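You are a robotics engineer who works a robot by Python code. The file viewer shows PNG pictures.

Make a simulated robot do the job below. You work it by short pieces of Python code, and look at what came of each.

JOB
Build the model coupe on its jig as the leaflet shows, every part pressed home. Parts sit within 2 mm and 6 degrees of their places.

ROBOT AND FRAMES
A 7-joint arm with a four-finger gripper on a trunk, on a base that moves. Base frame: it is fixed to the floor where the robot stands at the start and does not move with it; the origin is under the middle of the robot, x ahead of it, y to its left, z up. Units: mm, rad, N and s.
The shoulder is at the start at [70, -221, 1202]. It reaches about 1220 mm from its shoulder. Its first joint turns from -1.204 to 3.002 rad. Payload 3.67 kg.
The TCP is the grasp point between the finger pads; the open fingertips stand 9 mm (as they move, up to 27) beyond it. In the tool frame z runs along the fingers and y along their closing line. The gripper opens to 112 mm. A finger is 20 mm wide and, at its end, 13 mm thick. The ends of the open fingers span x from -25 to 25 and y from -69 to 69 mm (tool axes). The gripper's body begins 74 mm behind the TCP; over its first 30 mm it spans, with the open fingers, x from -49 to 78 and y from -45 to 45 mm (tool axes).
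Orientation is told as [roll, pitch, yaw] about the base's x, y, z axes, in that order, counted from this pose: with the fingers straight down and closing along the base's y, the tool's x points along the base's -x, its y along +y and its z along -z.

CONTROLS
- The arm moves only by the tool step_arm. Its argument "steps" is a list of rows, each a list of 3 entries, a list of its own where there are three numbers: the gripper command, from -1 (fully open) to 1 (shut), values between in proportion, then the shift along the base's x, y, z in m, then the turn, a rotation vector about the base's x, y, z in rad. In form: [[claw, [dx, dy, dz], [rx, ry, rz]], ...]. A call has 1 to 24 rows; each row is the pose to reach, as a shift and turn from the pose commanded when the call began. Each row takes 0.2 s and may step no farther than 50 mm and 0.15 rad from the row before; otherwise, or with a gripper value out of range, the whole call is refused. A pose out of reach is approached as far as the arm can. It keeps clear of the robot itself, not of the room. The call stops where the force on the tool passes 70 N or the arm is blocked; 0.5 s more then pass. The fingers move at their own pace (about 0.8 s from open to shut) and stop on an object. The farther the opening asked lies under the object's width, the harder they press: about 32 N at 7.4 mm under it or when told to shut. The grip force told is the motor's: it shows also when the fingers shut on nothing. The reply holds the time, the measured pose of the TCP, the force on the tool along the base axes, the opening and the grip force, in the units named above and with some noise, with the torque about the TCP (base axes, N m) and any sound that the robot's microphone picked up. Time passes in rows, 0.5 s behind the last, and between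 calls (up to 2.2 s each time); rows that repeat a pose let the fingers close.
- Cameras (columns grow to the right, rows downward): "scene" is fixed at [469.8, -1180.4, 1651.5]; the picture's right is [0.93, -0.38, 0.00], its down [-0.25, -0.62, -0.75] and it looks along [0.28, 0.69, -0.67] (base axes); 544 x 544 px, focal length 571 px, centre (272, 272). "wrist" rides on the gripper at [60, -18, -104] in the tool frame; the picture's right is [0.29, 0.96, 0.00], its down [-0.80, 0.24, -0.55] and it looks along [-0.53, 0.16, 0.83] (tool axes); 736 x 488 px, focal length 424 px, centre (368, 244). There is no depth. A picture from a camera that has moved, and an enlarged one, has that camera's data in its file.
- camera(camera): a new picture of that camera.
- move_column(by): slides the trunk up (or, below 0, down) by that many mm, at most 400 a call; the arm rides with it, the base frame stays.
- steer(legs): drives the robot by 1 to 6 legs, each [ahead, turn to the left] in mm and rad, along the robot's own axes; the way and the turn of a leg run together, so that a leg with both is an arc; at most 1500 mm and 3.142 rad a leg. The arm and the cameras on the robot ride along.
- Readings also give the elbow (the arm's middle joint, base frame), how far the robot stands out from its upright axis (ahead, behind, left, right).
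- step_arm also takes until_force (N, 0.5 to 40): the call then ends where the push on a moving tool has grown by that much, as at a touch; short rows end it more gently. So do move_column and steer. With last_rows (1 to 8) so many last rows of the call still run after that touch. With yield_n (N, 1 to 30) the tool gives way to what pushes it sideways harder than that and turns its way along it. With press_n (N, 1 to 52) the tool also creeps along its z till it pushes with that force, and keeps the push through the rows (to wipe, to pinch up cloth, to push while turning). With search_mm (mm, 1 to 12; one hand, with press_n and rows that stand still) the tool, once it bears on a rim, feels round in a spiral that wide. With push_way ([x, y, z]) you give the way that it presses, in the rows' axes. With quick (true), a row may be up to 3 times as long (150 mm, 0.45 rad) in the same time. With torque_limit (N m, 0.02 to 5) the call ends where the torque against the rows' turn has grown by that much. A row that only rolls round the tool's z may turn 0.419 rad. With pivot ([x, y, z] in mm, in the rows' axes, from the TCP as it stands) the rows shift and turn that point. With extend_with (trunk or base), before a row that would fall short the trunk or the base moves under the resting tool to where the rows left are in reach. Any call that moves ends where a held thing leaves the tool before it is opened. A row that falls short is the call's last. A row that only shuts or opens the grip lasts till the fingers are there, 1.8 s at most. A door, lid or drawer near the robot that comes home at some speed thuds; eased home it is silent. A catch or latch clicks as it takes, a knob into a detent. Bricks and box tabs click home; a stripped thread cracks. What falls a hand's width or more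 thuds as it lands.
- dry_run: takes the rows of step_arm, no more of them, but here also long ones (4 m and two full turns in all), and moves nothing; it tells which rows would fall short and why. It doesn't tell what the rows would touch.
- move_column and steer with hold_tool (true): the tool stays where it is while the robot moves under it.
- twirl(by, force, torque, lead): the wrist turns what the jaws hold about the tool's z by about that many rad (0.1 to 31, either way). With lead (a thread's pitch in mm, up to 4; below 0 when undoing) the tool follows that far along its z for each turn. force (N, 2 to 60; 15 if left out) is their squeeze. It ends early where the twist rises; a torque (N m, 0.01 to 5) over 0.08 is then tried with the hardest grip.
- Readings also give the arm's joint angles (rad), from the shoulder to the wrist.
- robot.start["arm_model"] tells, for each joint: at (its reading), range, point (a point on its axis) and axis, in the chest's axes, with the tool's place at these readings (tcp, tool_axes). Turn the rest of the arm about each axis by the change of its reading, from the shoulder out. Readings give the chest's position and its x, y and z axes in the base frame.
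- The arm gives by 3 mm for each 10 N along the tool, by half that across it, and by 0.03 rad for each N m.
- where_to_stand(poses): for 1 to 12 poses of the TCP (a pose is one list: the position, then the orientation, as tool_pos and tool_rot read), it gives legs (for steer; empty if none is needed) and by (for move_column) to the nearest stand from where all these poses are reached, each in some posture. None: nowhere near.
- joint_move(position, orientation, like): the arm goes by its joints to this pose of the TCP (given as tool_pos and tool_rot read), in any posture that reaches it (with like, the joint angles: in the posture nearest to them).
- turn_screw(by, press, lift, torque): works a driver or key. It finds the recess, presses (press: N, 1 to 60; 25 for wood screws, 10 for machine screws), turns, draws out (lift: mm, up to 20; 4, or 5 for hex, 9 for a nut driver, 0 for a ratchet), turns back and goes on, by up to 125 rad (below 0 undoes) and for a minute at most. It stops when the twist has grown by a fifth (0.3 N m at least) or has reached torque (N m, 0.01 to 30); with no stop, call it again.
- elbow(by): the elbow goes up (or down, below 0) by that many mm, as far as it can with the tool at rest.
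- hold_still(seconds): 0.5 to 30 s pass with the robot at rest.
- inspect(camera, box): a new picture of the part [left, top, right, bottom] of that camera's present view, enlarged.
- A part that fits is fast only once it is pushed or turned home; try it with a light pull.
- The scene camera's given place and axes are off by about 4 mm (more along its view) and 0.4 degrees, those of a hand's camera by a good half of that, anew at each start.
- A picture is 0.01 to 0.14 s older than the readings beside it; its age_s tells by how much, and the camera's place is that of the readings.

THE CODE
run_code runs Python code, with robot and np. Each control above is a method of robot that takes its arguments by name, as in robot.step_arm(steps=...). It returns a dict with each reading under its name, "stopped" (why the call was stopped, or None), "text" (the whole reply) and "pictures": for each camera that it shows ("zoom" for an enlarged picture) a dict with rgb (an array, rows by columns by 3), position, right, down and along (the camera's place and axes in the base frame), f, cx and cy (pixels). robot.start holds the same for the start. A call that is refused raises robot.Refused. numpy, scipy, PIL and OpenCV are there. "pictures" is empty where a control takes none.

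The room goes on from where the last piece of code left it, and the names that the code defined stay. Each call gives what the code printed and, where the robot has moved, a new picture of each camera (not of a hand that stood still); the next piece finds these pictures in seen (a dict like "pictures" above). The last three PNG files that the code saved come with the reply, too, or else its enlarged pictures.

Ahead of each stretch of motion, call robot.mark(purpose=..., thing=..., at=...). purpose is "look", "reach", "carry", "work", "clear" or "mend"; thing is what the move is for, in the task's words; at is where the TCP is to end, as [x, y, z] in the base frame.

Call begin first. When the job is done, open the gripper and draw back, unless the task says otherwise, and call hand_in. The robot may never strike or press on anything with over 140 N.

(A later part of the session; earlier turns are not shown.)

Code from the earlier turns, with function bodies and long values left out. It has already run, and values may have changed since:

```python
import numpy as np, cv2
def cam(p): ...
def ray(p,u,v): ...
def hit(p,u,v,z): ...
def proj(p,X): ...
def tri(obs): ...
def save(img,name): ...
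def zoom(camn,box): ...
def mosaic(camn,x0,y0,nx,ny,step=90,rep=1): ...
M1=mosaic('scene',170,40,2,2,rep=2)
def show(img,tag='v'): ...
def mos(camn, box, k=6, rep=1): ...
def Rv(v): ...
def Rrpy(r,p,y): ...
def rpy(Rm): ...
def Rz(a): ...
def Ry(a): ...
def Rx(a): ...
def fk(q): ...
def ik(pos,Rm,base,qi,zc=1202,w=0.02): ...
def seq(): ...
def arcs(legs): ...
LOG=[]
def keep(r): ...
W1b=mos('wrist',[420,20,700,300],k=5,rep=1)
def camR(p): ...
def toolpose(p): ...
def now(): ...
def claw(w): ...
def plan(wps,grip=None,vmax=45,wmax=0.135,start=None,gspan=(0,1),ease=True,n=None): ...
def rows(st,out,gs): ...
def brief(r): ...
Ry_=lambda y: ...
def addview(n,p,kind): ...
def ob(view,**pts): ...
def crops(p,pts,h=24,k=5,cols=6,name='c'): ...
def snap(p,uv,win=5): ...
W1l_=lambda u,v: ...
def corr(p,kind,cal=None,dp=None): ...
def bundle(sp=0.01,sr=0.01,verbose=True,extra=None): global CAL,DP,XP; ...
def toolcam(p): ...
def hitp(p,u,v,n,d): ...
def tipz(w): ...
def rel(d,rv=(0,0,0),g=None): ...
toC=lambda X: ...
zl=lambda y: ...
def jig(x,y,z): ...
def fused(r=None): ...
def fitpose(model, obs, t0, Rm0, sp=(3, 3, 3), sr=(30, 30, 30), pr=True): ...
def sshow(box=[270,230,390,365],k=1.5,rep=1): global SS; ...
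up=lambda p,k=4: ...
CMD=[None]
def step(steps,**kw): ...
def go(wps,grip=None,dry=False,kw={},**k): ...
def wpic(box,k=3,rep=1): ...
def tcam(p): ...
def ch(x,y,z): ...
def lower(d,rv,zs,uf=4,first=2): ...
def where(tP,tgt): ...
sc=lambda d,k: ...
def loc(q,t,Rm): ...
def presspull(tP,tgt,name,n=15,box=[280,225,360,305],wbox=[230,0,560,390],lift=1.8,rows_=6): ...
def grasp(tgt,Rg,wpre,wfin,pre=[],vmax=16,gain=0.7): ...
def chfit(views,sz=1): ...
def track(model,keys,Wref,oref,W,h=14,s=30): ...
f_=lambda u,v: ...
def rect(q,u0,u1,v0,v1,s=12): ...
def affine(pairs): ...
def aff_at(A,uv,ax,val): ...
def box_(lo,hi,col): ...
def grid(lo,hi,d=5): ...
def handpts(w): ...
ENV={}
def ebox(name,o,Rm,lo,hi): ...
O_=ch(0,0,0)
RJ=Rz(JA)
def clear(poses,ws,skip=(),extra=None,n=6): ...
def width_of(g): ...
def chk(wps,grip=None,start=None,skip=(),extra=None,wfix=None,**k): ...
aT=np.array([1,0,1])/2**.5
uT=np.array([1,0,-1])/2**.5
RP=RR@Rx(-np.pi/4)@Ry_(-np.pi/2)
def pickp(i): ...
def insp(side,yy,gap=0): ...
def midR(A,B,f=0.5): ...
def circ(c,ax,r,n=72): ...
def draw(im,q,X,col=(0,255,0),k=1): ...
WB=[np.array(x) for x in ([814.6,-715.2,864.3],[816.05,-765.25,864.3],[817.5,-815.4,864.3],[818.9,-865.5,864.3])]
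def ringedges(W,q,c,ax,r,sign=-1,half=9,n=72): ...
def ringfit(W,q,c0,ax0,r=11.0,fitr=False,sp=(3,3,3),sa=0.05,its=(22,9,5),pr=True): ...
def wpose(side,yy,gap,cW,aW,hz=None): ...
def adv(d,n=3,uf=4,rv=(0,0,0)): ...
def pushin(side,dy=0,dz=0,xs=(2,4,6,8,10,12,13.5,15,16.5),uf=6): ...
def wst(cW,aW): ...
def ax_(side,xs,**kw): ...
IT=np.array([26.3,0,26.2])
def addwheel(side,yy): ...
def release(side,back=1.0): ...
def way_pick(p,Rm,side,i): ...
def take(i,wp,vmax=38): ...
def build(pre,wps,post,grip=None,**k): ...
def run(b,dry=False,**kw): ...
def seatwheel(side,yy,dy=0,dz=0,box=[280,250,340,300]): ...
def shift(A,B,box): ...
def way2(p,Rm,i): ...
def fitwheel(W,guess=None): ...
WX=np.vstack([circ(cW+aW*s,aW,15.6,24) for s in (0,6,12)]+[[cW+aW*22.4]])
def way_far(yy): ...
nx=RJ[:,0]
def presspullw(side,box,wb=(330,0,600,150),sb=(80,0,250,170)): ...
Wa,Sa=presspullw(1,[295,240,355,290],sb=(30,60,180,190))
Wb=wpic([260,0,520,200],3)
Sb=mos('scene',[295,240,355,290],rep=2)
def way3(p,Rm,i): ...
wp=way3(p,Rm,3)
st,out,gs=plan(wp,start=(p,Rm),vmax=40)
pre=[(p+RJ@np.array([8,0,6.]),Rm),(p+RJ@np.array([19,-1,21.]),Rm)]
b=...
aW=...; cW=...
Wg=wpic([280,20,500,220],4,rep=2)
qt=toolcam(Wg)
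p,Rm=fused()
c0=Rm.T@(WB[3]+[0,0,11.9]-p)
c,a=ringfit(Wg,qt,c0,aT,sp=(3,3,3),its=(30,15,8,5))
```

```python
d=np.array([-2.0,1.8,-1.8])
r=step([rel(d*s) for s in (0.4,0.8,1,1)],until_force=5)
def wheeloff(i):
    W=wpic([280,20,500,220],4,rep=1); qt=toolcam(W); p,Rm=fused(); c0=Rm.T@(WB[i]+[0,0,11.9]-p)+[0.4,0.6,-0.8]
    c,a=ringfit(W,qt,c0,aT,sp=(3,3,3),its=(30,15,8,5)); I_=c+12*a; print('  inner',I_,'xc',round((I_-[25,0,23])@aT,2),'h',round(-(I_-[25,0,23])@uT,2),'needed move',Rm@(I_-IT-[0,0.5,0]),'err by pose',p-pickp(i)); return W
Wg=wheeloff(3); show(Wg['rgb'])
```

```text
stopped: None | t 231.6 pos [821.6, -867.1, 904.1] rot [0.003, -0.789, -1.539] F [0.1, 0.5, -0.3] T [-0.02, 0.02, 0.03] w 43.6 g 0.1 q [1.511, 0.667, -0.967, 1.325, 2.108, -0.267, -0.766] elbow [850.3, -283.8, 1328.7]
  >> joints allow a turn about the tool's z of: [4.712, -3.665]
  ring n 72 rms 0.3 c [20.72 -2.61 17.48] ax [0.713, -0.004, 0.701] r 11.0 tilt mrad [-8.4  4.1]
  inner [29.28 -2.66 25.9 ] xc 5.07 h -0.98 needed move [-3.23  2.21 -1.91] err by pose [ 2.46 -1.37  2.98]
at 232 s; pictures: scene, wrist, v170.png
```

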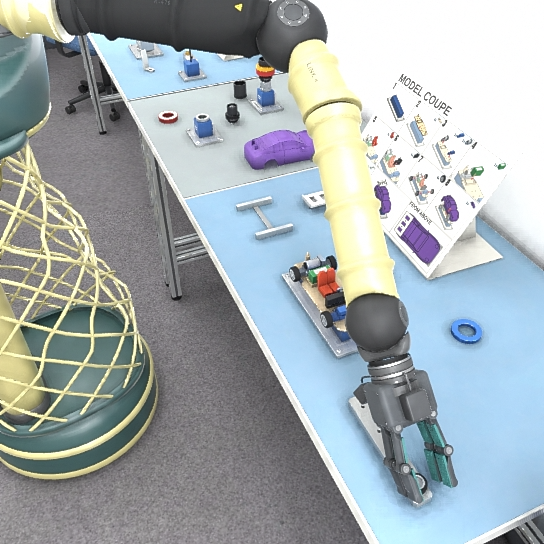

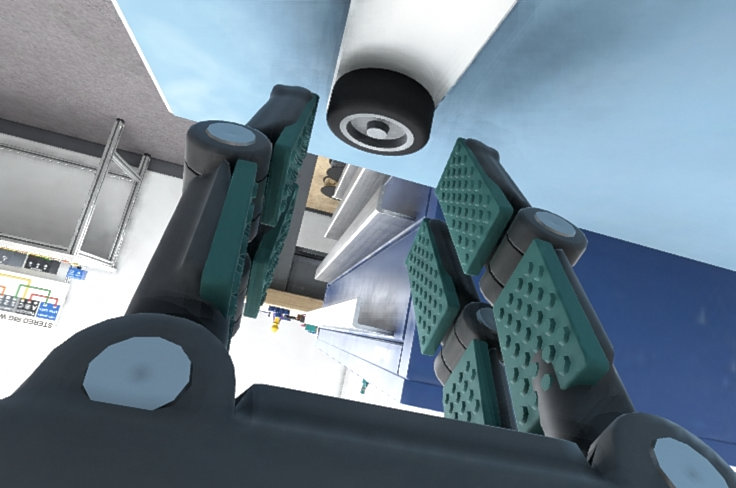

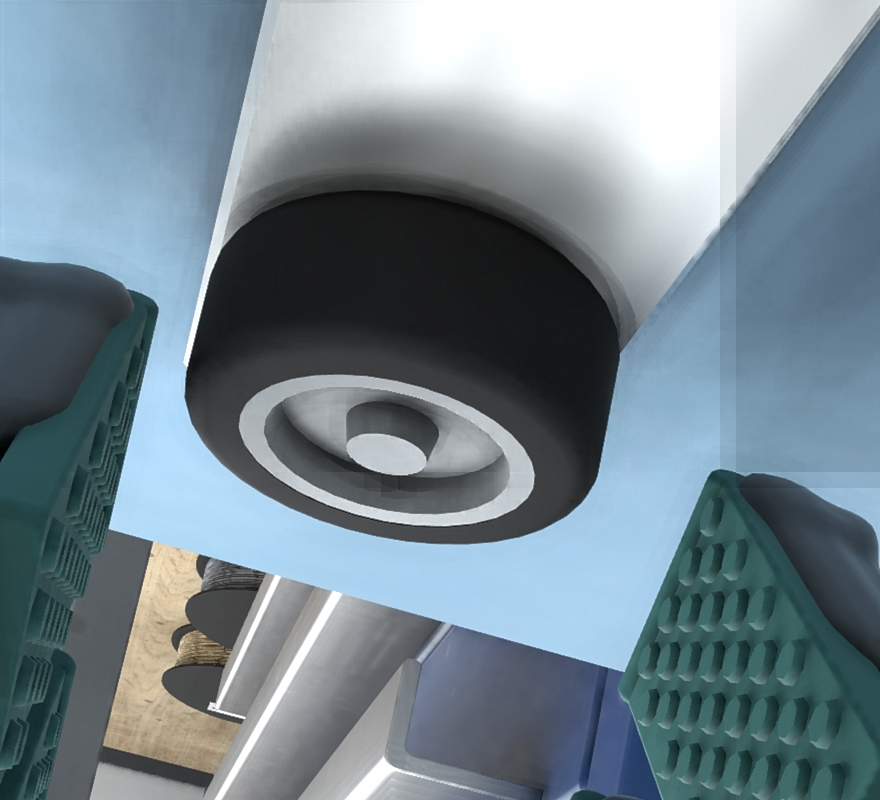

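```python
d=np.array([-2.1,0.9,-0.9])
r=step([rel(d*s,g=claw(38)) for s in (0.5,1,1)],until_force=5)
Wg=wheeloff(3); cW,aW=fitwheel(Wg); I_=cW+12*aW; xc=(I_-[25,0,23])@aT; h=-(I_-[25,0,23])@uT
if 1.9<xc<4.3 and abs(h)<2.2 and xc+abs(h)<5.8 and abs(I_[1]-0.5)<1.8 and not r['stopped']:
    r=step([rel([0,0,0],g=claw(28)),rel([0,0,0],g=claw(21)),rel([0,0,0],g=claw(21))])
    Wg=wpic([280,20,500,220],4,rep=2); cW,aW=fitwheel(Wg)
show(Wg['rgb'])
```

```text
stopped: None | t 232.7 pos [817.3, -865.4, 900.5] rot [0.005, -0.79, -1.544] F [0.1, -0.2, 0.2] T [-0.01, -0.05, 0.02] w 37.5 g 0.0 q [1.492, 0.663, -0.969, 1.326, 2.133, -0.279, -0.773] elbow [851.5, -280.6, 1320.2]
  >> joints allow a turn about the tool's z of: [4.712, -3.665]
  ring n 72 rms 0.33 c [18.02  1.2  16.14] ax [0.715, -0.006, 0.7] r 11.0 tilt mrad [-10.6   6.5]
  inner [26.59  1.12 24.53] xc 2.21 h -0.04 needed move [0.58 1.41 0.97] err by pose [-1.85  0.38 -0.76]
  ring n 72 rms 0.32 c [18.01  1.2  16.15] ax [0.715, -0.007, 0.7] r 11.0 tilt mrad [-10.5   6.6]
  inner face [26.59  1.12 24.54]
  stopped: None | t 233.9 pos [817.4, -865.5, 900.6] rot [0.005, -0.786, -1.54] F [0.7, -0.1, 0.0] T [-0.03, 0.01, -0.05] w 30.9 g 30.0 q [1.503, 0.668, -0.965, 1.325, 2.119, -0.276, -0.771] elbow [850.3, -282.3, 1324.8]
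  >> mean force: [0.17, -0.2, 0.05]
  >> joints allow a turn about the tool's z of: [4.712, -3.665]
  ring n 72 rms 0.27 c [18.21  0.65 15.86] ax [0.714, 0.003, 0.7] r 11.0 tilt mrad [-10.4  -3.3]
  inner face [26.79  0.69 24.25]
at 234 s; pictures: scene, wrist, v171.png
```

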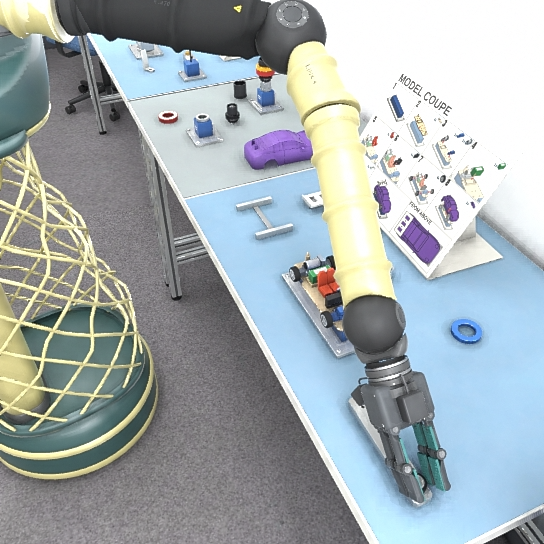

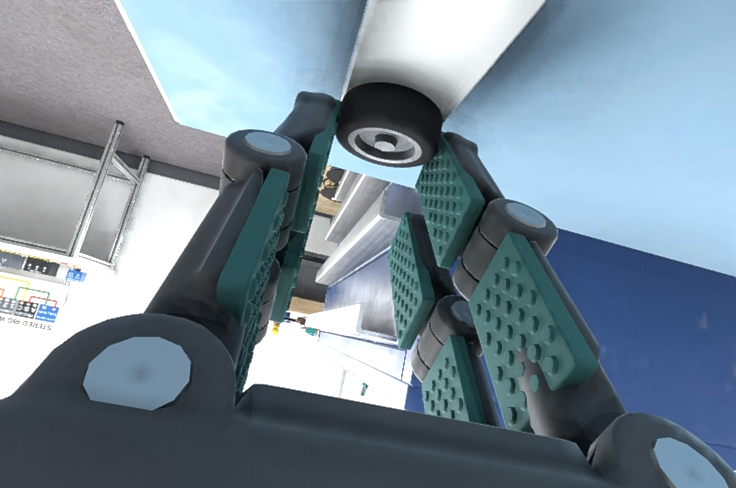

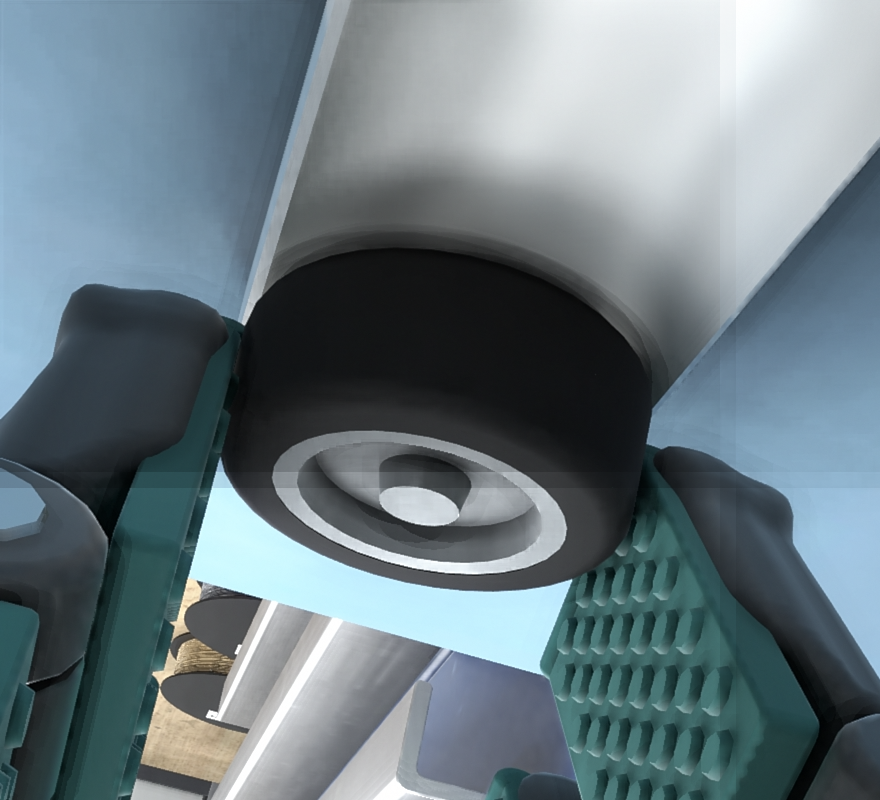

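```python
ENV.pop('w3',None)
p,Rm=fused(); CMD[0]=(p,Rm); yy=-67.3; p1,R1=wpose(1,yy,19.5,cW,aW)
pre=[(p+[0,0,4],Rm),(p+[0,0,13],Rm),(p+[0,0,26],Rm)]
b=build(pre,[(p+[14,22,48],midR(Rm,R1,0.12)),(np.array([930,-690,955.]),midR(Rm,R1,0.62)),(wpose(1,yy,34,cW,aW)[0]+[0,-10,20],R1)],[(wpose(1,yy,27,cW,aW)[0]+[0,-2,7],R1),(wpose(1,yy,22,cW,aW)[0]+[0,0,1],R1),(p1,R1)],vmax=42)
clear(b[1][2:],[31]*len(b[1]),extra=WX,n=12)
if run(b,dry=True):
    robot.mark(purpose='carry',thing='wheel',at=[*map(float,wpose(1,yy,0,cW,aW)[0])])
    r=run(b); wst(cW,aW)
    Wi=wpic([200,0,600,260],3,rep=2); show(Wi['rgb']); sshow([335,275,405,335],2,rep=2)
```

```text
clearance [('fax', (8.6, 19)), ('table', (13.2, 19)), ('chN', (14.2, 19)), ('rack', (15.0, 0)), ('chW', (17.0, 19)), ('faxT', (22.2, 19)), ('block', (23.2, 19)), ('plate', (27.0, 19)), ('leaflet', (29.4, 17)), ('dash', (29.6, 19)), ('postF', (41.5, 19)), ('seats', (43.2, 19))]
22 rows: every row is in reach
  stopped: None | t 238.9 pos [958.3, -539.9, 896.3] rot [0.004, 0.777, 0.037] F [-0.1, 0.1, 0.7] T [-0.02, 0.02, 0.03] w 30.9 g 29.6 q [1.426, 0.438, -0.953, 0.913, 0.627, -1.477, -0.915] elbow [891.2, -174.5, 1288.6]
  >> joints allow a turn about the tool's z of: [4.014, -2.618]
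  true [ 956.91 -540.18  897.04] err [-1.78  2.96 -2.74] [2.71 2.64 2.02]
  inner face by hand pose [ 51.81 -63.77   3.95] axis [-999.99   -2.02    2.56]
at 239 s; pictures: scene, wrist, v172.png, v173.png
```

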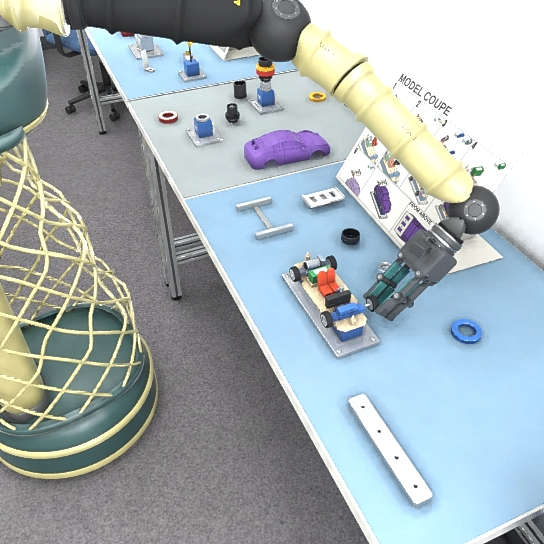

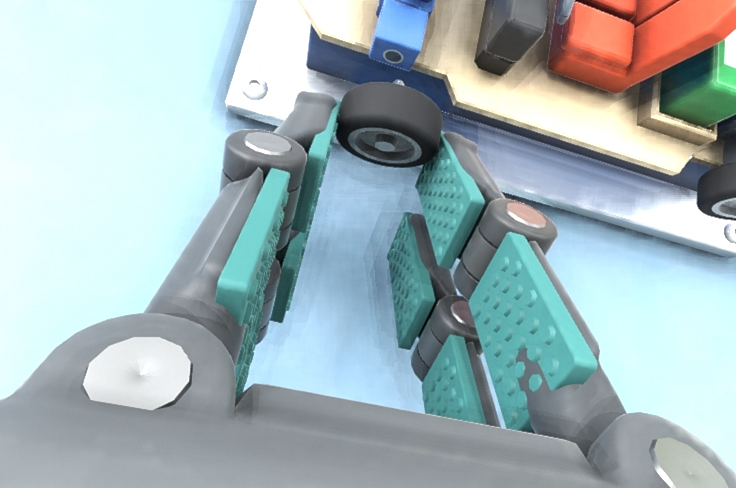

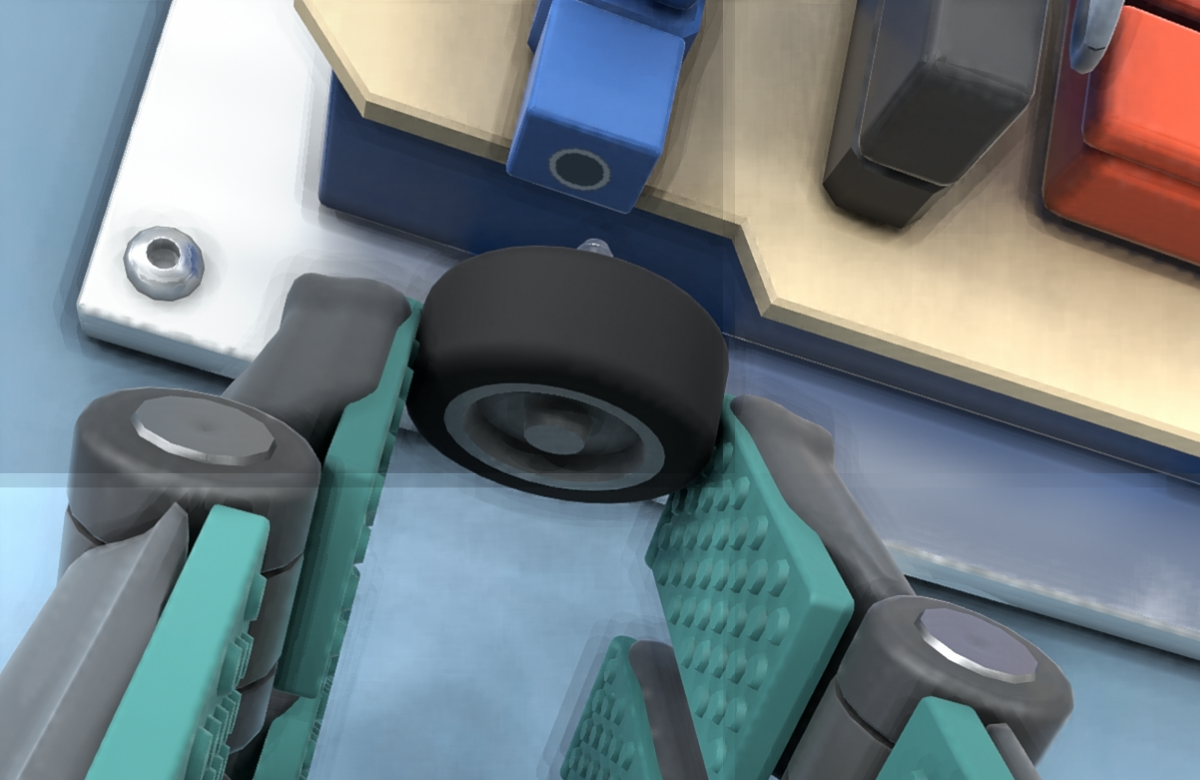

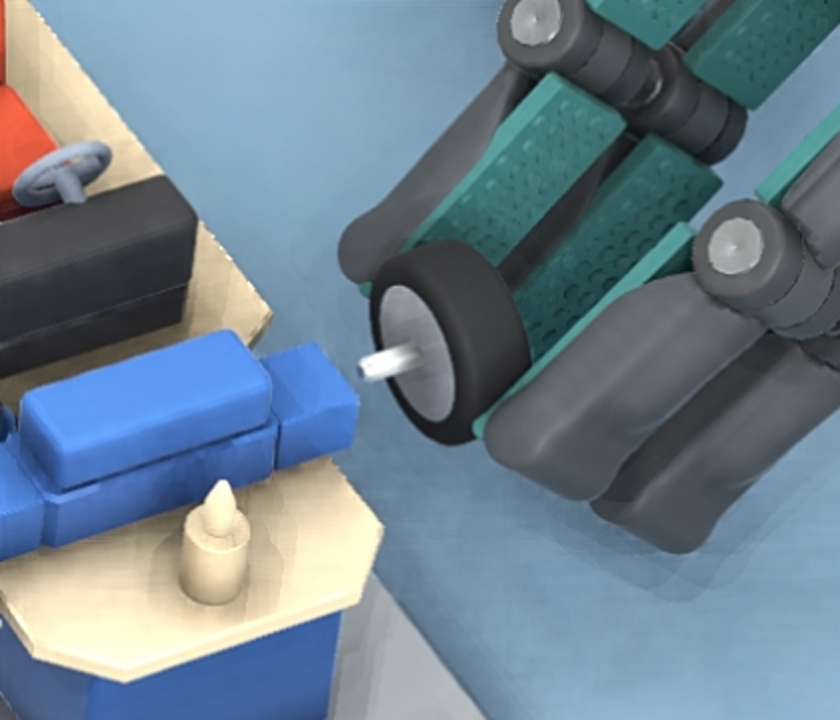

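```python
qi=corr(Wi,'w'); qs_=corr(SS,'s')
A,r1=tri([(qi,661,153),(qs_,315/2,342/2)]); B,r2=tri([(qi,524,115),(qs_,359/2,398/2)]); Xp,r3=tri([(qi,595,241),(qs_,361/2,371/2)]); Cb,r4=tri([(qi,507,173),(qs_,353/2,446/2)])
print(r1,r2,r3,r4); print('corners',RJ.T@(A-O_),RJ.T@(B-O_),RJ.T@(Cb-O_),'tip',RJ.T@(Xp-O_))
Xh=hitp(qi,579.5,169,nx,nx@(A+B)/2); print('hole',RJ.T@(Xh-O_),'hole-tip',RJ.T@(Xh-Xp),'by corners',RJ.T@((A+B)/2-[0,0,5.2]-Xp))
```

```text
[array([ 1.5, -0.5]), array([0.3, 0.4])] [array([ 5.9, -2.3]), array([1.5, 1.3])] [array([ 3.4, -1.2]), array([0.9, 0.8])] [array([ 2. , -0.8]), array([0.5, 0.5])]
corners [ 34.85 -60.52  11.22] [ 35.14 -74.    10.89] [ 34.94 -73.98   0.91] tip [ 41.93 -63.88   4.96]
hole [ 34.99 -67.37   5.06] hole-tip [-6.94 -3.49  0.11] by corners [-6.94 -3.38  0.9 ]
at 239 s; pictures: none, as the robot has not moved
```

```python
r=adv([-3.8,-2.3,0.0],n=3); wst(cW,aW)
Wi3=wpic([340,20,460,120],6,rep=2); S3=mos('scene',[350,296,380,316],rep=4); show(np.hstack([Wi3['rgb'],up(S3,5)]))
```

```text
stopped: None | t 239.9 pos [954.3, -541.6, 897.1] rot [0.002, 0.776, 0.035] F [0.2, -0.8, 0.9] T [-0.02, -0.01, 0.0] w 30.9 g 29.6 q [1.417, 0.435, -0.969, 0.92, 0.648, -1.475, -0.929] elbow [888.8, -170.8, 1280.2]
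  >> joints allow a turn about the tool's z of: [4.014, -2.618]
  inner face by hand pose [ 47.47 -65.62   4.26] axis [-1000.      -1.54     1.15]
at 240 s; pictures: scene, wrist, v174.png
```

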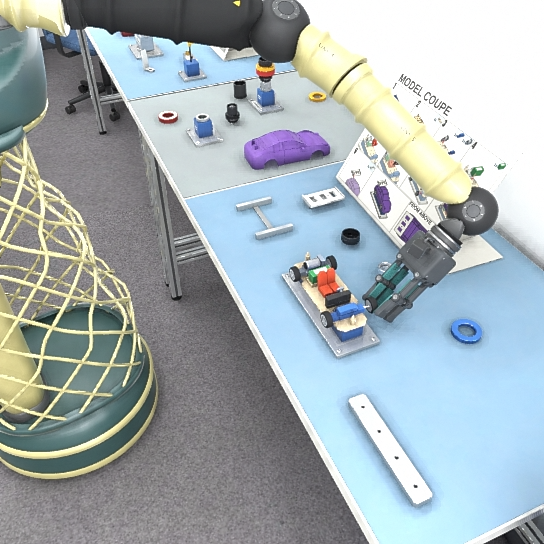

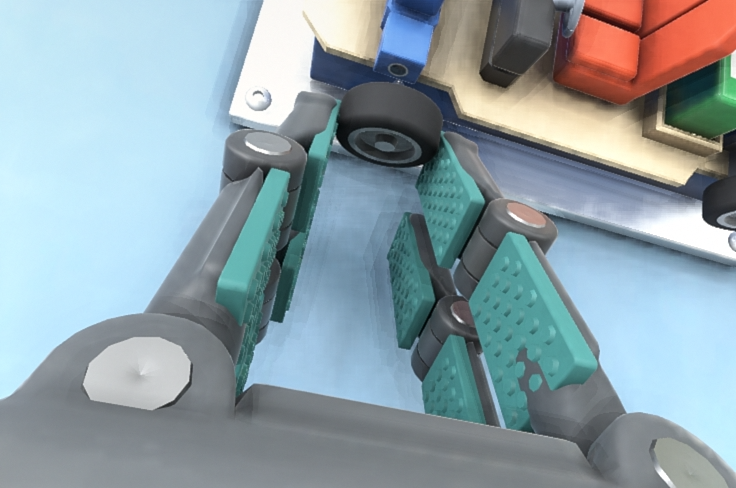

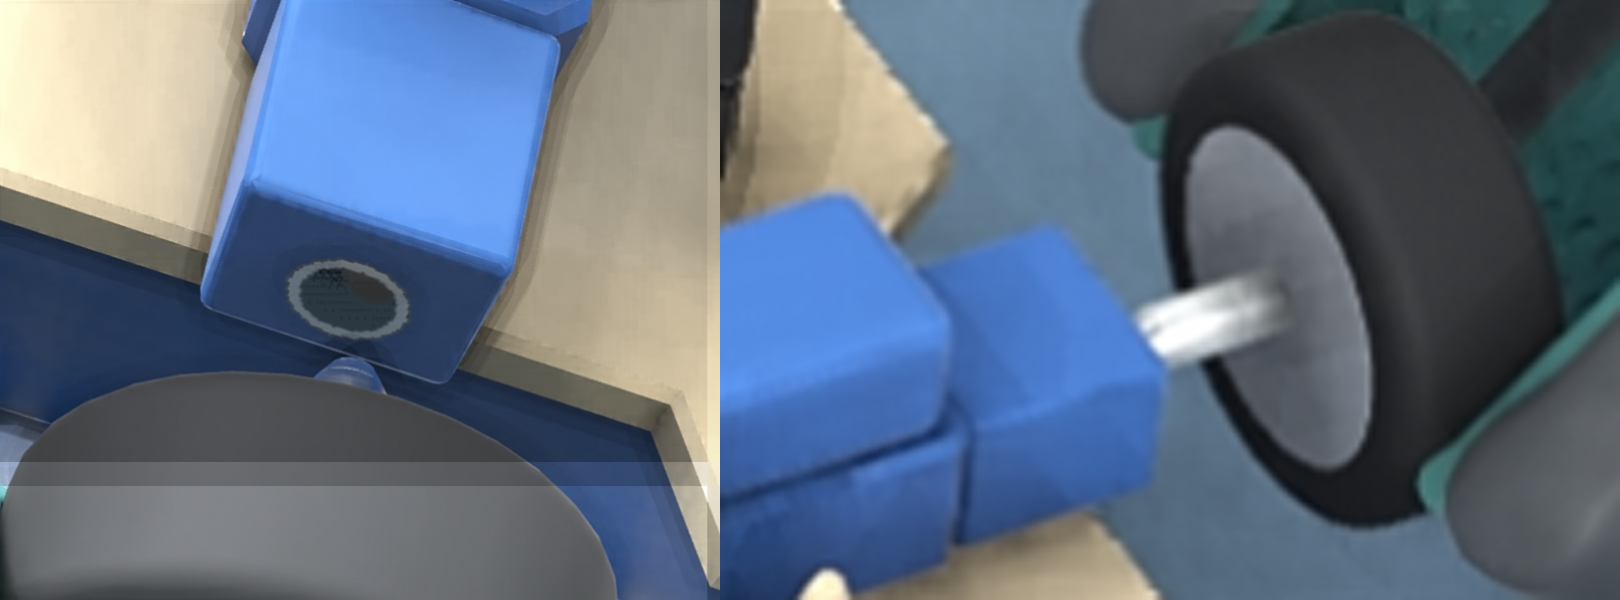

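```python
qi=corr(Wi3,'w'); qs_=corr(S3,'s')
A,r1=tri([(qi,513,270),(qs_,336/5,225/5)]); B,r2=tri([(qi,249,183),(qs_,446/5,366/5)]); Xp,r3=tri([(qi,351,362),(qs_,421/5,343/5)])
print(r1,r2,r3); print('corners',RJ.T@(A-O_),RJ.T@(B-O_),'tip',RJ.T@(Xp-O_))
Xh=hitp(qi,348,299,nx,nx@(A+B)/2); print('hole',RJ.T@(Xh-O_),'hole-tip',RJ.T@(Xh-Xp),'by corners',RJ.T@((A+B)/2-[0,0,5.2]-Xp))
```

```text
[array([-3.7,  1.3]), array([-0.4, -0.4])] [array([-1.7,  0.7]), array([-0.2, -0.2])] [array([-3.2,  1.2]), array([-0.4, -0.4])]
corners [ 34.59 -60.28  11.45] [ 34.54 -73.7   11.43] tip [ 37.9  -66.13   5.19]
hole [ 34.56 -66.86   5.39] hole-tip [-3.33 -0.73  0.2 ] by corners [-3.33 -0.86  1.05]
at 240 s; pictures: none, as the robot has not moved
```

```python
robot.mark(purpose='work',thing='wheel',at=[*map(float,wpose(1,yy,0,cW,aW)[0])])
r=pushin(1,-0.7,0.4,xs=(1,2.5,4.5,6.5,8.5,10.5,12,13.5,15,16.5,17.5),uf=6); wst(cW,aW)
if 'snap' in r['text']:
    Wa,Sa=presspullw(1,[320,285,380,335],wb=(330,0,600,150),sb=(20,60,240,200))
    show(up(Sa,2))
else:
    Wa=wpic([260,0,520,200],3); show(Wa['rgb']); sshow([335,275,405,335],2)
```

```text
stopped: stopped in row 6: the force on the tool changed by as much as was asked; the commanded pose now lies on the row's line, as far along as the tool got | t 241.7 pos [947.8, -543.8, 898.2] rot [0.004, 0.78, 0.037] F [-0.1, -0.5, 1.0] T [0.05, 0.0, 0.08] w 30.9 g 29.6 q [1.426, 0.431, -0.967, 0.942, 0.639, -1.463, -0.937] elbow [891.3, -173.6, 1286.7]
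  >> joints allow a turn about the tool's z of: [4.014, -2.618]
  >> stopped in row 6: the force on the tool changed by as much as was asked; the commanded pose now lies on the row's line, as far along as the tool got
  inner face by hand pose [ 41.71 -67.04   6.11] axis [-999.99   -2.12    4.99]
at 242 s; pictures: scene, wrist, v175.png, v176.png
```

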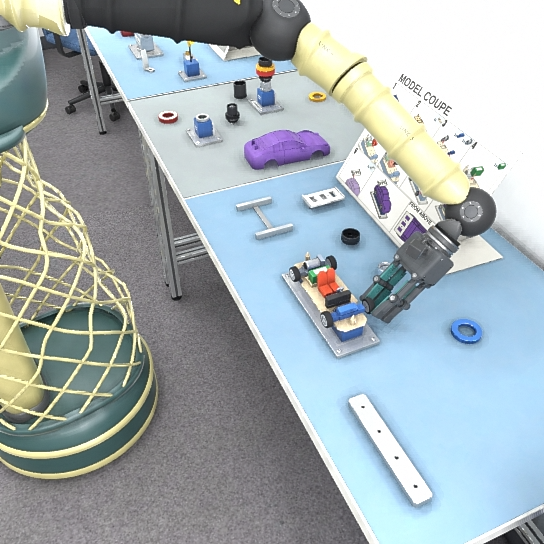

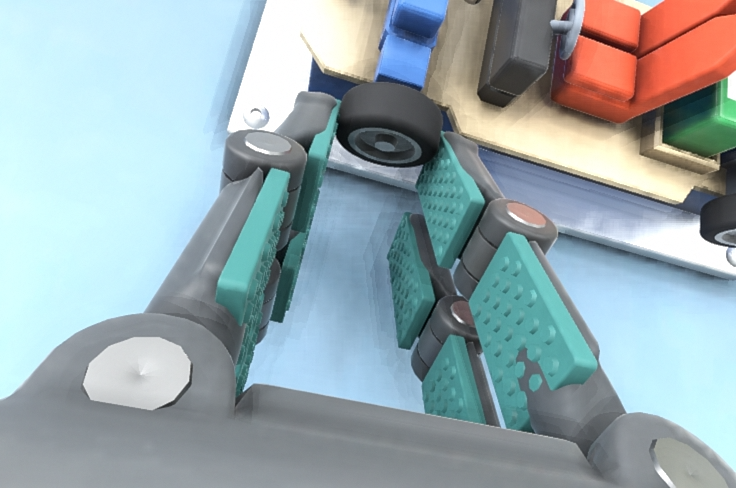

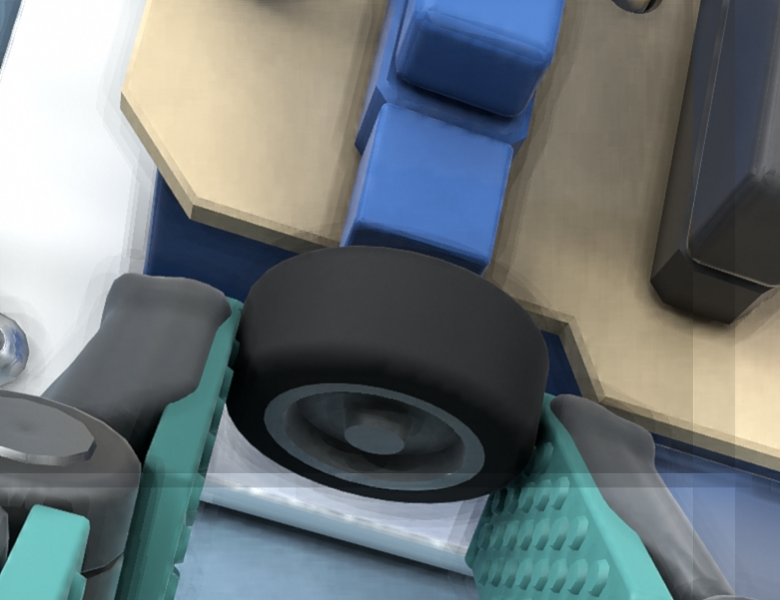

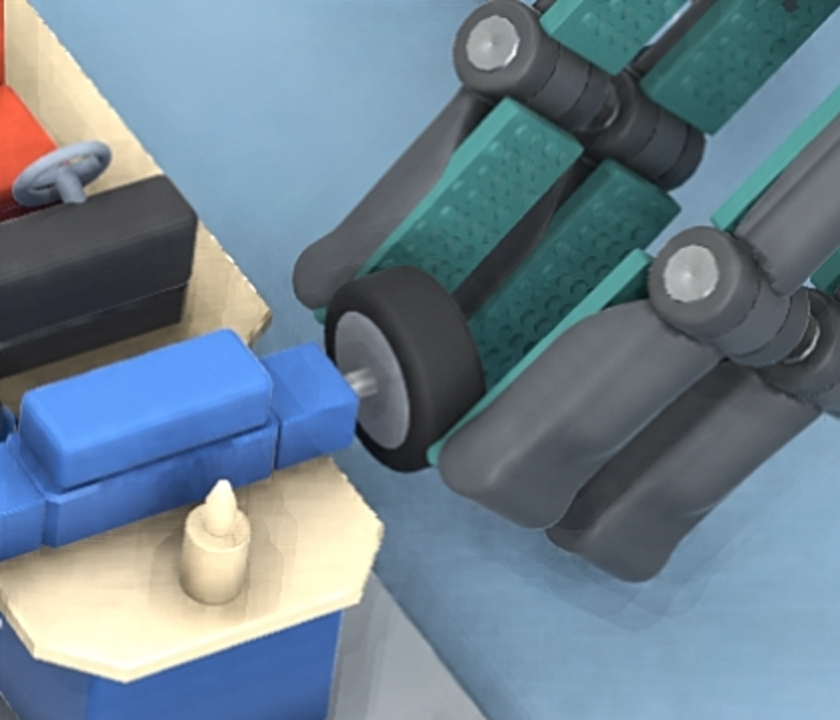

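```python
r=pushin(1,0,0.5,xs=(1.5,3,4.5,6,7.5,9,10.5,11.5),uf=6); wst(cW,aW)
if 'snap' in r['text']:
    Wa,Sa=presspullw(1,[320,285,380,335],wb=(330,0,600,150),sb=(20,60,240,200))
    show(up(Sa,2))
else:
    Wa=wpic([260,0,520,200],3); show(Wa['rgb']); sshow([335,275,405,335],2)
```

```text
stopped: stopped in row 8: the force on the tool changed by as much as was asked; the commanded pose now lies on the row's line, as far along as the tool got | t 243.8 pos [940.3, -543.1, 899.9] rot [0.005, 0.783, 0.034] F [2.2, -2.8, 2.7] T [0.0, 0.04, -0.03] w 30.9 g 29.5 q [1.431, 0.428, -0.963, 0.965, 0.634, -1.449, -0.944] elbow [890.9, -167.3, 1291.1]
  >> joints allow a turn about the tool's z of: [4.014, -2.618]
  >> heard: snap
  >> stopped in row 8: the force on the tool changed by as much as was asked; the commanded pose now lies on the row's line, as far along as the tool got
  inner face by hand pose [ 35.05 -66.3    6.7 ] axis [-999.98    0.96    6.92]
  stopped: None | t 244.7 pos [940.2, -542.9, 900.0] rot [0.003, 0.78, 0.036] F [8.0, -4.1, 1.8] T [0.04, 0.08, -0.03] w 30.9 g 29.7 q [1.435, 0.426, -0.963, 0.972, 0.634, -1.443, -0.946] elbow [895.1, -168.4, 1287.8]
  >> mean force: [8.31, -4.24, 2.14]
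  >> joints allow a turn about the tool's z of: [4.189, -2.618]
  inner face by hand pose [ 34.97 -66.23   6.7 ] axis [-999.99   -1.77    4.67]
k 0.5517241379310345
  stopped: None | t 245.8 pos [941.3, -544.2, 899.0] rot [0.006, 0.782, 0.036] F [-0.7, -0.8, 2.2] T [-0.02, 0.08, 0.02] w 30.9 g 29.7 q [1.433, 0.429, -0.962, 0.962, 0.63, -1.45, -0.941] elbow [890.6, -170.6, 1290.9]
  >> mean force: [-0.22, -1.87, 2.43]
  >> joints allow a turn about the tool's z of: [4.014, -2.618]
  inner face by hand pose [ 35.6  -66.91   5.84] axis [-999.98   -0.15    6.63]
car in wrist picture [-0.56 -0.05] car in scene [ 1.31 -0.83]
at 246 s; pictures: scene, wrist, v177.png, v178.png
```

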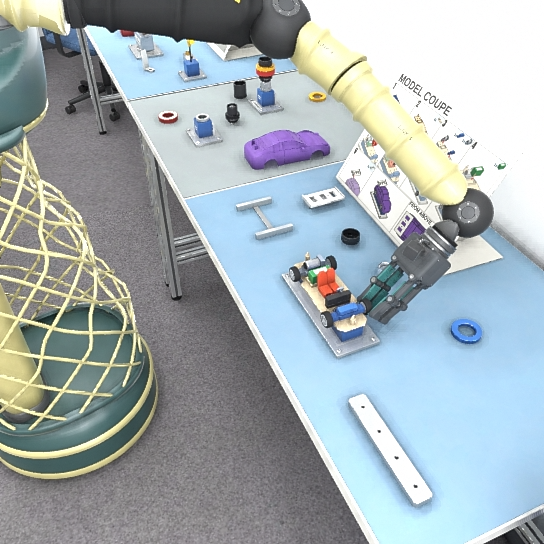

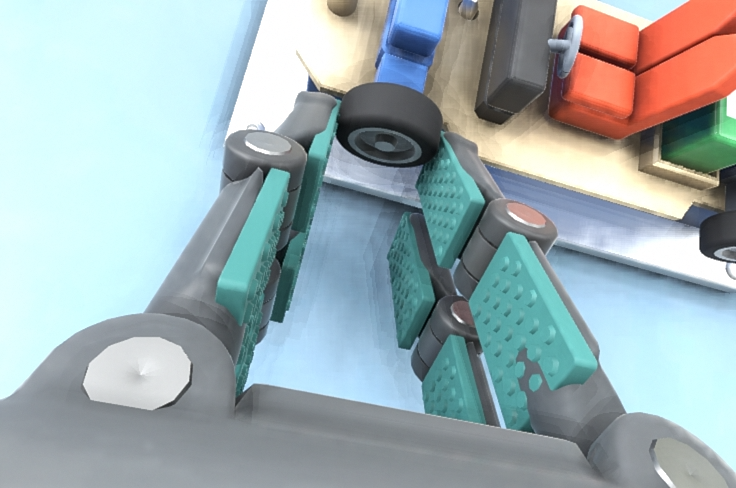

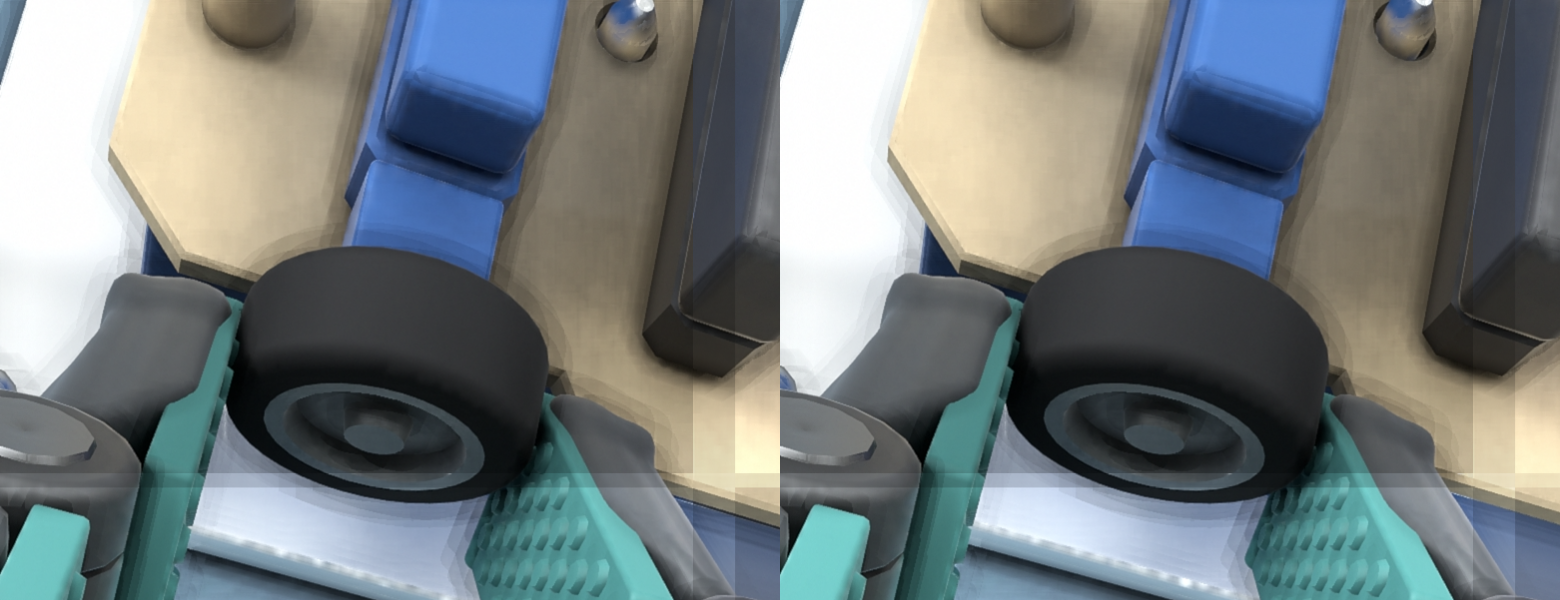

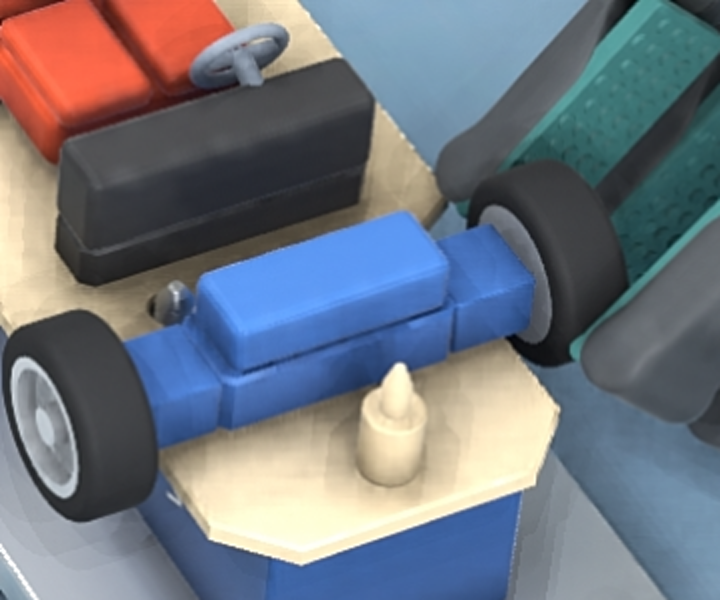

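```python
r=ax_(1,[-0.6,-1.2,-1.2,-1.2]); wst(cW,aW)
Wb=wpic([260,0,520,200],3); Sb=mos('scene',[320,285,380,335],rep=2)
print('car in wrist picture',shift(Wa,Wb,(330,0,600,150)),'car in scene',shift(Sa,Sb,(20,60,240,200)))
addwheel(1,-67.3)
SB=mos('scene',[238,120,338,176],rep=4); show(up(SB,2))
print(W1b['rgb'].shape,M1['rgb'].shape); show(W1b['rgb'])
```

```text
stopped: None | t 246.7 pos [941.4, -544.2, 899.0] rot [0.006, 0.782, 0.036] F [-3.7, -1.8, 3.3] T [0.03, 0.12, 0.0] w 30.9 g 29.9 q [1.431, 0.429, -0.962, 0.958, 0.63, -1.452, -0.939] elbow [890.6, -170.6, 1290.9]
  >> mean force: [-3.68, -0.79, 2.89]
  >> joints allow a turn about the tool's z of: [4.014, -2.618]
  inner face by hand pose [ 35.74 -66.9    5.82] axis [-999.97   -0.4     7.14]
car in wrist picture [-0.63 -0.24] car in scene [ 1.76 -1.07]
(1400, 1400, 3) (1080, 1080, 3)
at 247 s; pictures: scene, wrist, v179.png, v180.png
```

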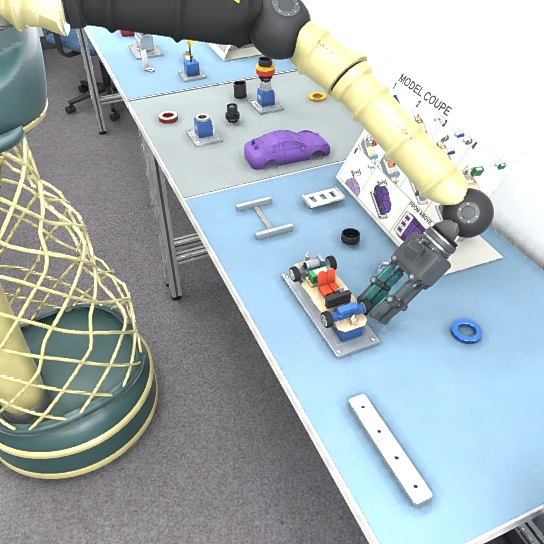

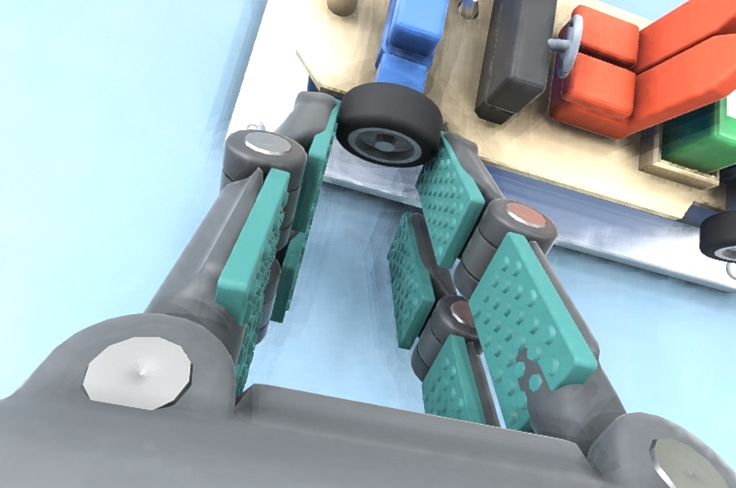

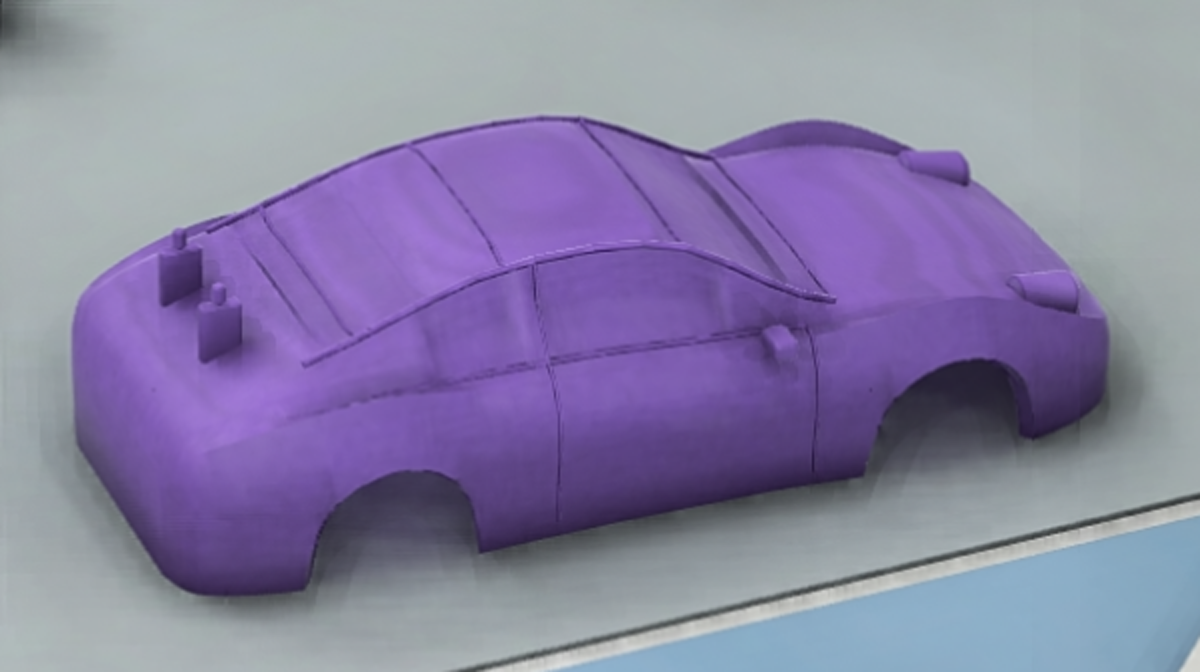

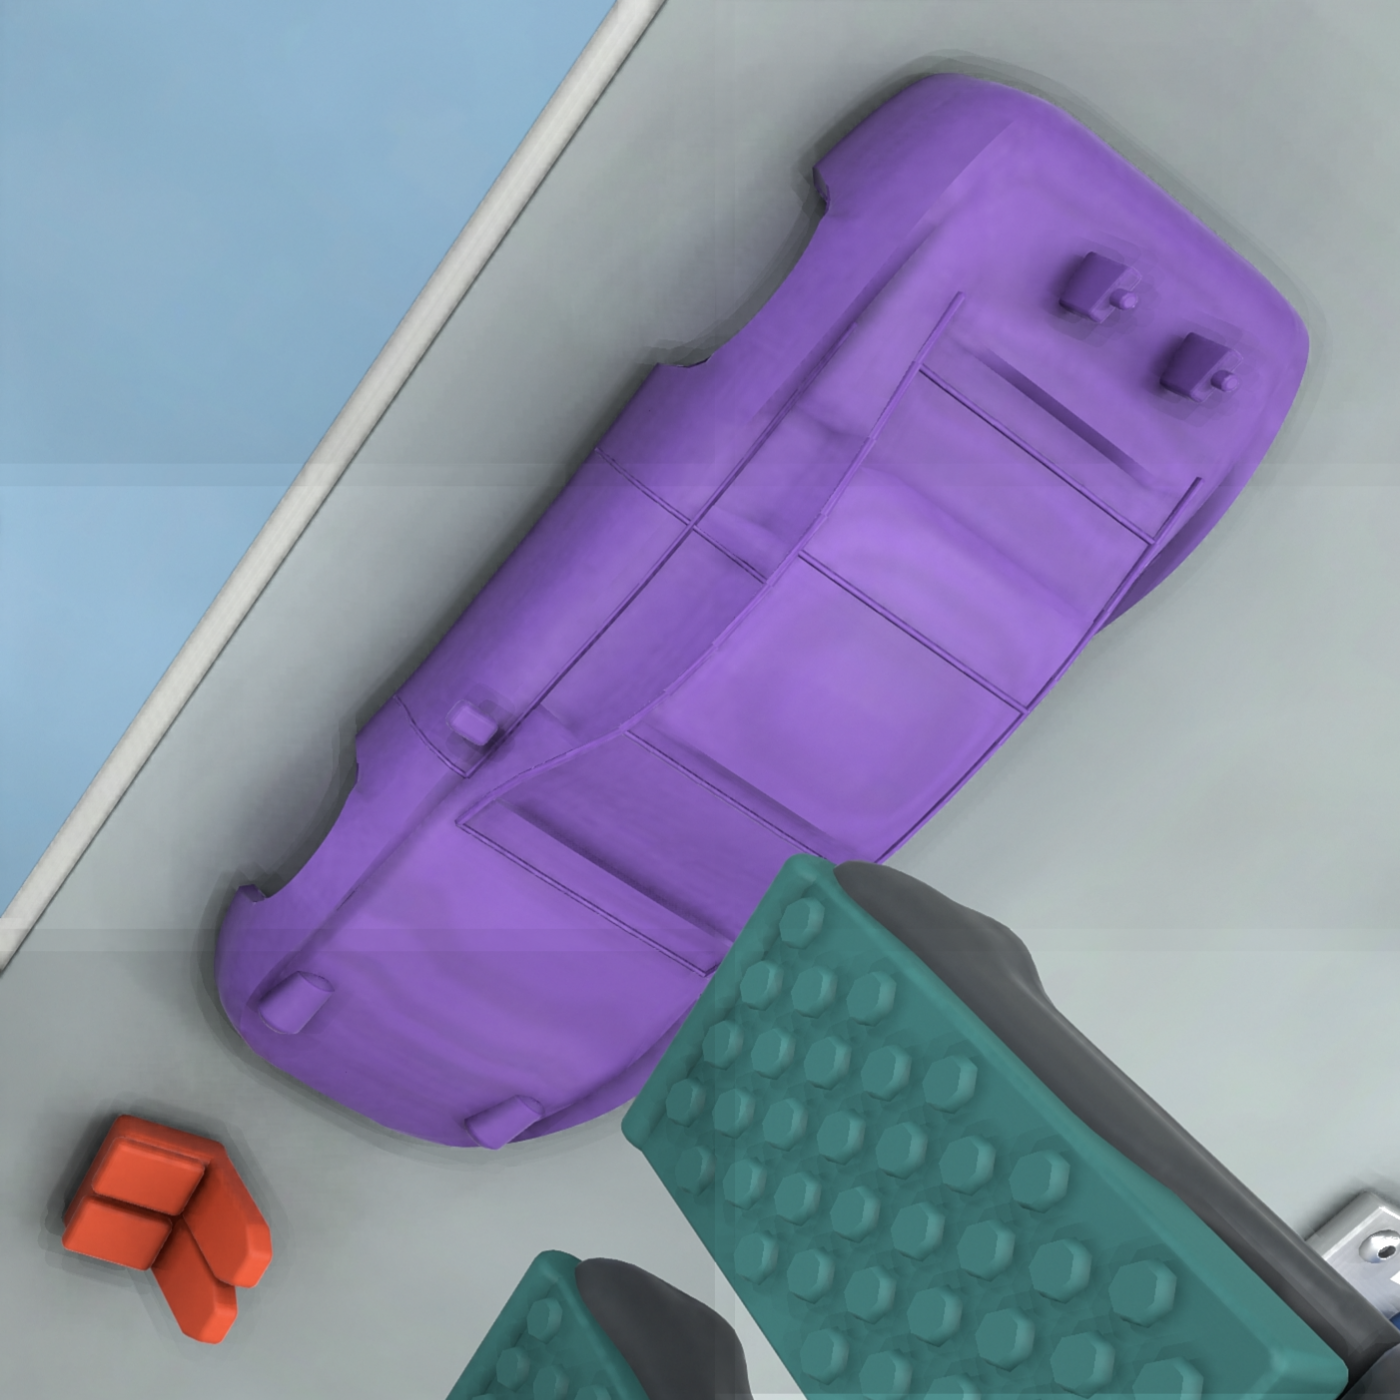

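```python
qb=corr(SB,'s'); q1b=corr(W1b,'w')
MB=dict(pegR=((219,286),(1127,300)),pegL=((179,232),(1228,381)),railR=((305,363),(962,294)),railL=((208,231),(1200,480)),rwR=((353,335),(918,365)),rwL=((263,208),(1156,543)),
 rrR=((500,268),(800,551)),rrL=((411,145),(1028,712)),rfR=((678,243),(628,731)),wsR=((834,299),(458,822)),wsL=((715,157),(708,974)),beltR=((549,361),(692,526)),bpR=((533,264),(766,582)),
 drbR=((558,528),(597,450)),dfbR=((814,472),(397,696)),dftR=((809,325),(466,776)),a1R=((305,591),(815,166)),a2R=((481,552),(657,365)),a3R=((864,476),(357,736)),a4R=((1033,438),(243,886)),mirR=((783,338),(472,722)))
BX={}
for k,(a,b) in MB.items():
    X,res_=tri([(qb,a[0]/2,a[1]/2),(q1b,*b)]); BX[k]=X; print(k,X,np.round(res_,1).tolist())
```

```text
pegR [932.65  84.87 910.46] [[0.6, 0.4], [2.2, -0.6]]
pegL [933.26 111.29 910.08] [[0.7, 0.4], [2.6, -0.6]]
railR [945.03  66.25 898.85] [[0.0, 0.0], [0.1, -0.0]]
railL [946.62 129.79 898.39] [[0.4, 0.2], [1.5, -0.3]]
rwR [957.19  67.   902.41] [[1.3, 0.6], [4.0, -1.3]]
rwL [959.22 129.14 902.07] [[-0.5, -0.2], [-1.5, 0.3]]
rrR [991.84  67.81 911.12] [[0.8, 0.3], [2.1, -0.7]]
rrL [994.02 127.09 911.62] [[-0.8, -0.4], [-2.4, 0.5]]
rfR [1033.6    65.86  909.49] [[1.2, 0.2], [2.8, -1.1]]
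wsR [1068.87   59.92  891.44] [[0.3, 0.0], [0.7, -0.3]]
wsL [1070.48  129.6   891.84] [[-0.2, -0.0], [-0.3, 0.1]]
beltR [999.29  58.06 891.89] [[0.3, 0.1], [0.7, -0.3]]
bpR [999.12  66.55 911.21] [[0.8, 0.2], [2.0, -0.7]]
drbR [999.18  51.53 853.57] [[0.5, 0.1], [1.1, -0.5]]
dfbR [1060.43   49.06  855.43] [[0.4, 0.0], [0.7, -0.4]]
dftR [1060.88   56.04  888.69] [[-0.2, -0.0], [-0.3, 0.2]]
a1R [938.44  51.71 851.51] [[-0.3, -0.1], [-0.8, 0.3]]
a2R [980.57  51.3  851.82] [[0.5, 0.1], [1.2, -0.5]]
a3R [1072.92   49.21  851.55] [[0.2, 0.0], [0.4, -0.2]]
a4R [1115.09   49.52  851.78] [[-0.1, 0.0], [-0.2, 0.2]]
mirR [1050.57   47.59  892.05] [[-0.3, -0.0], [-0.6, 0.3]]
at 247 s; pictures: none, as the robot has not moved
```

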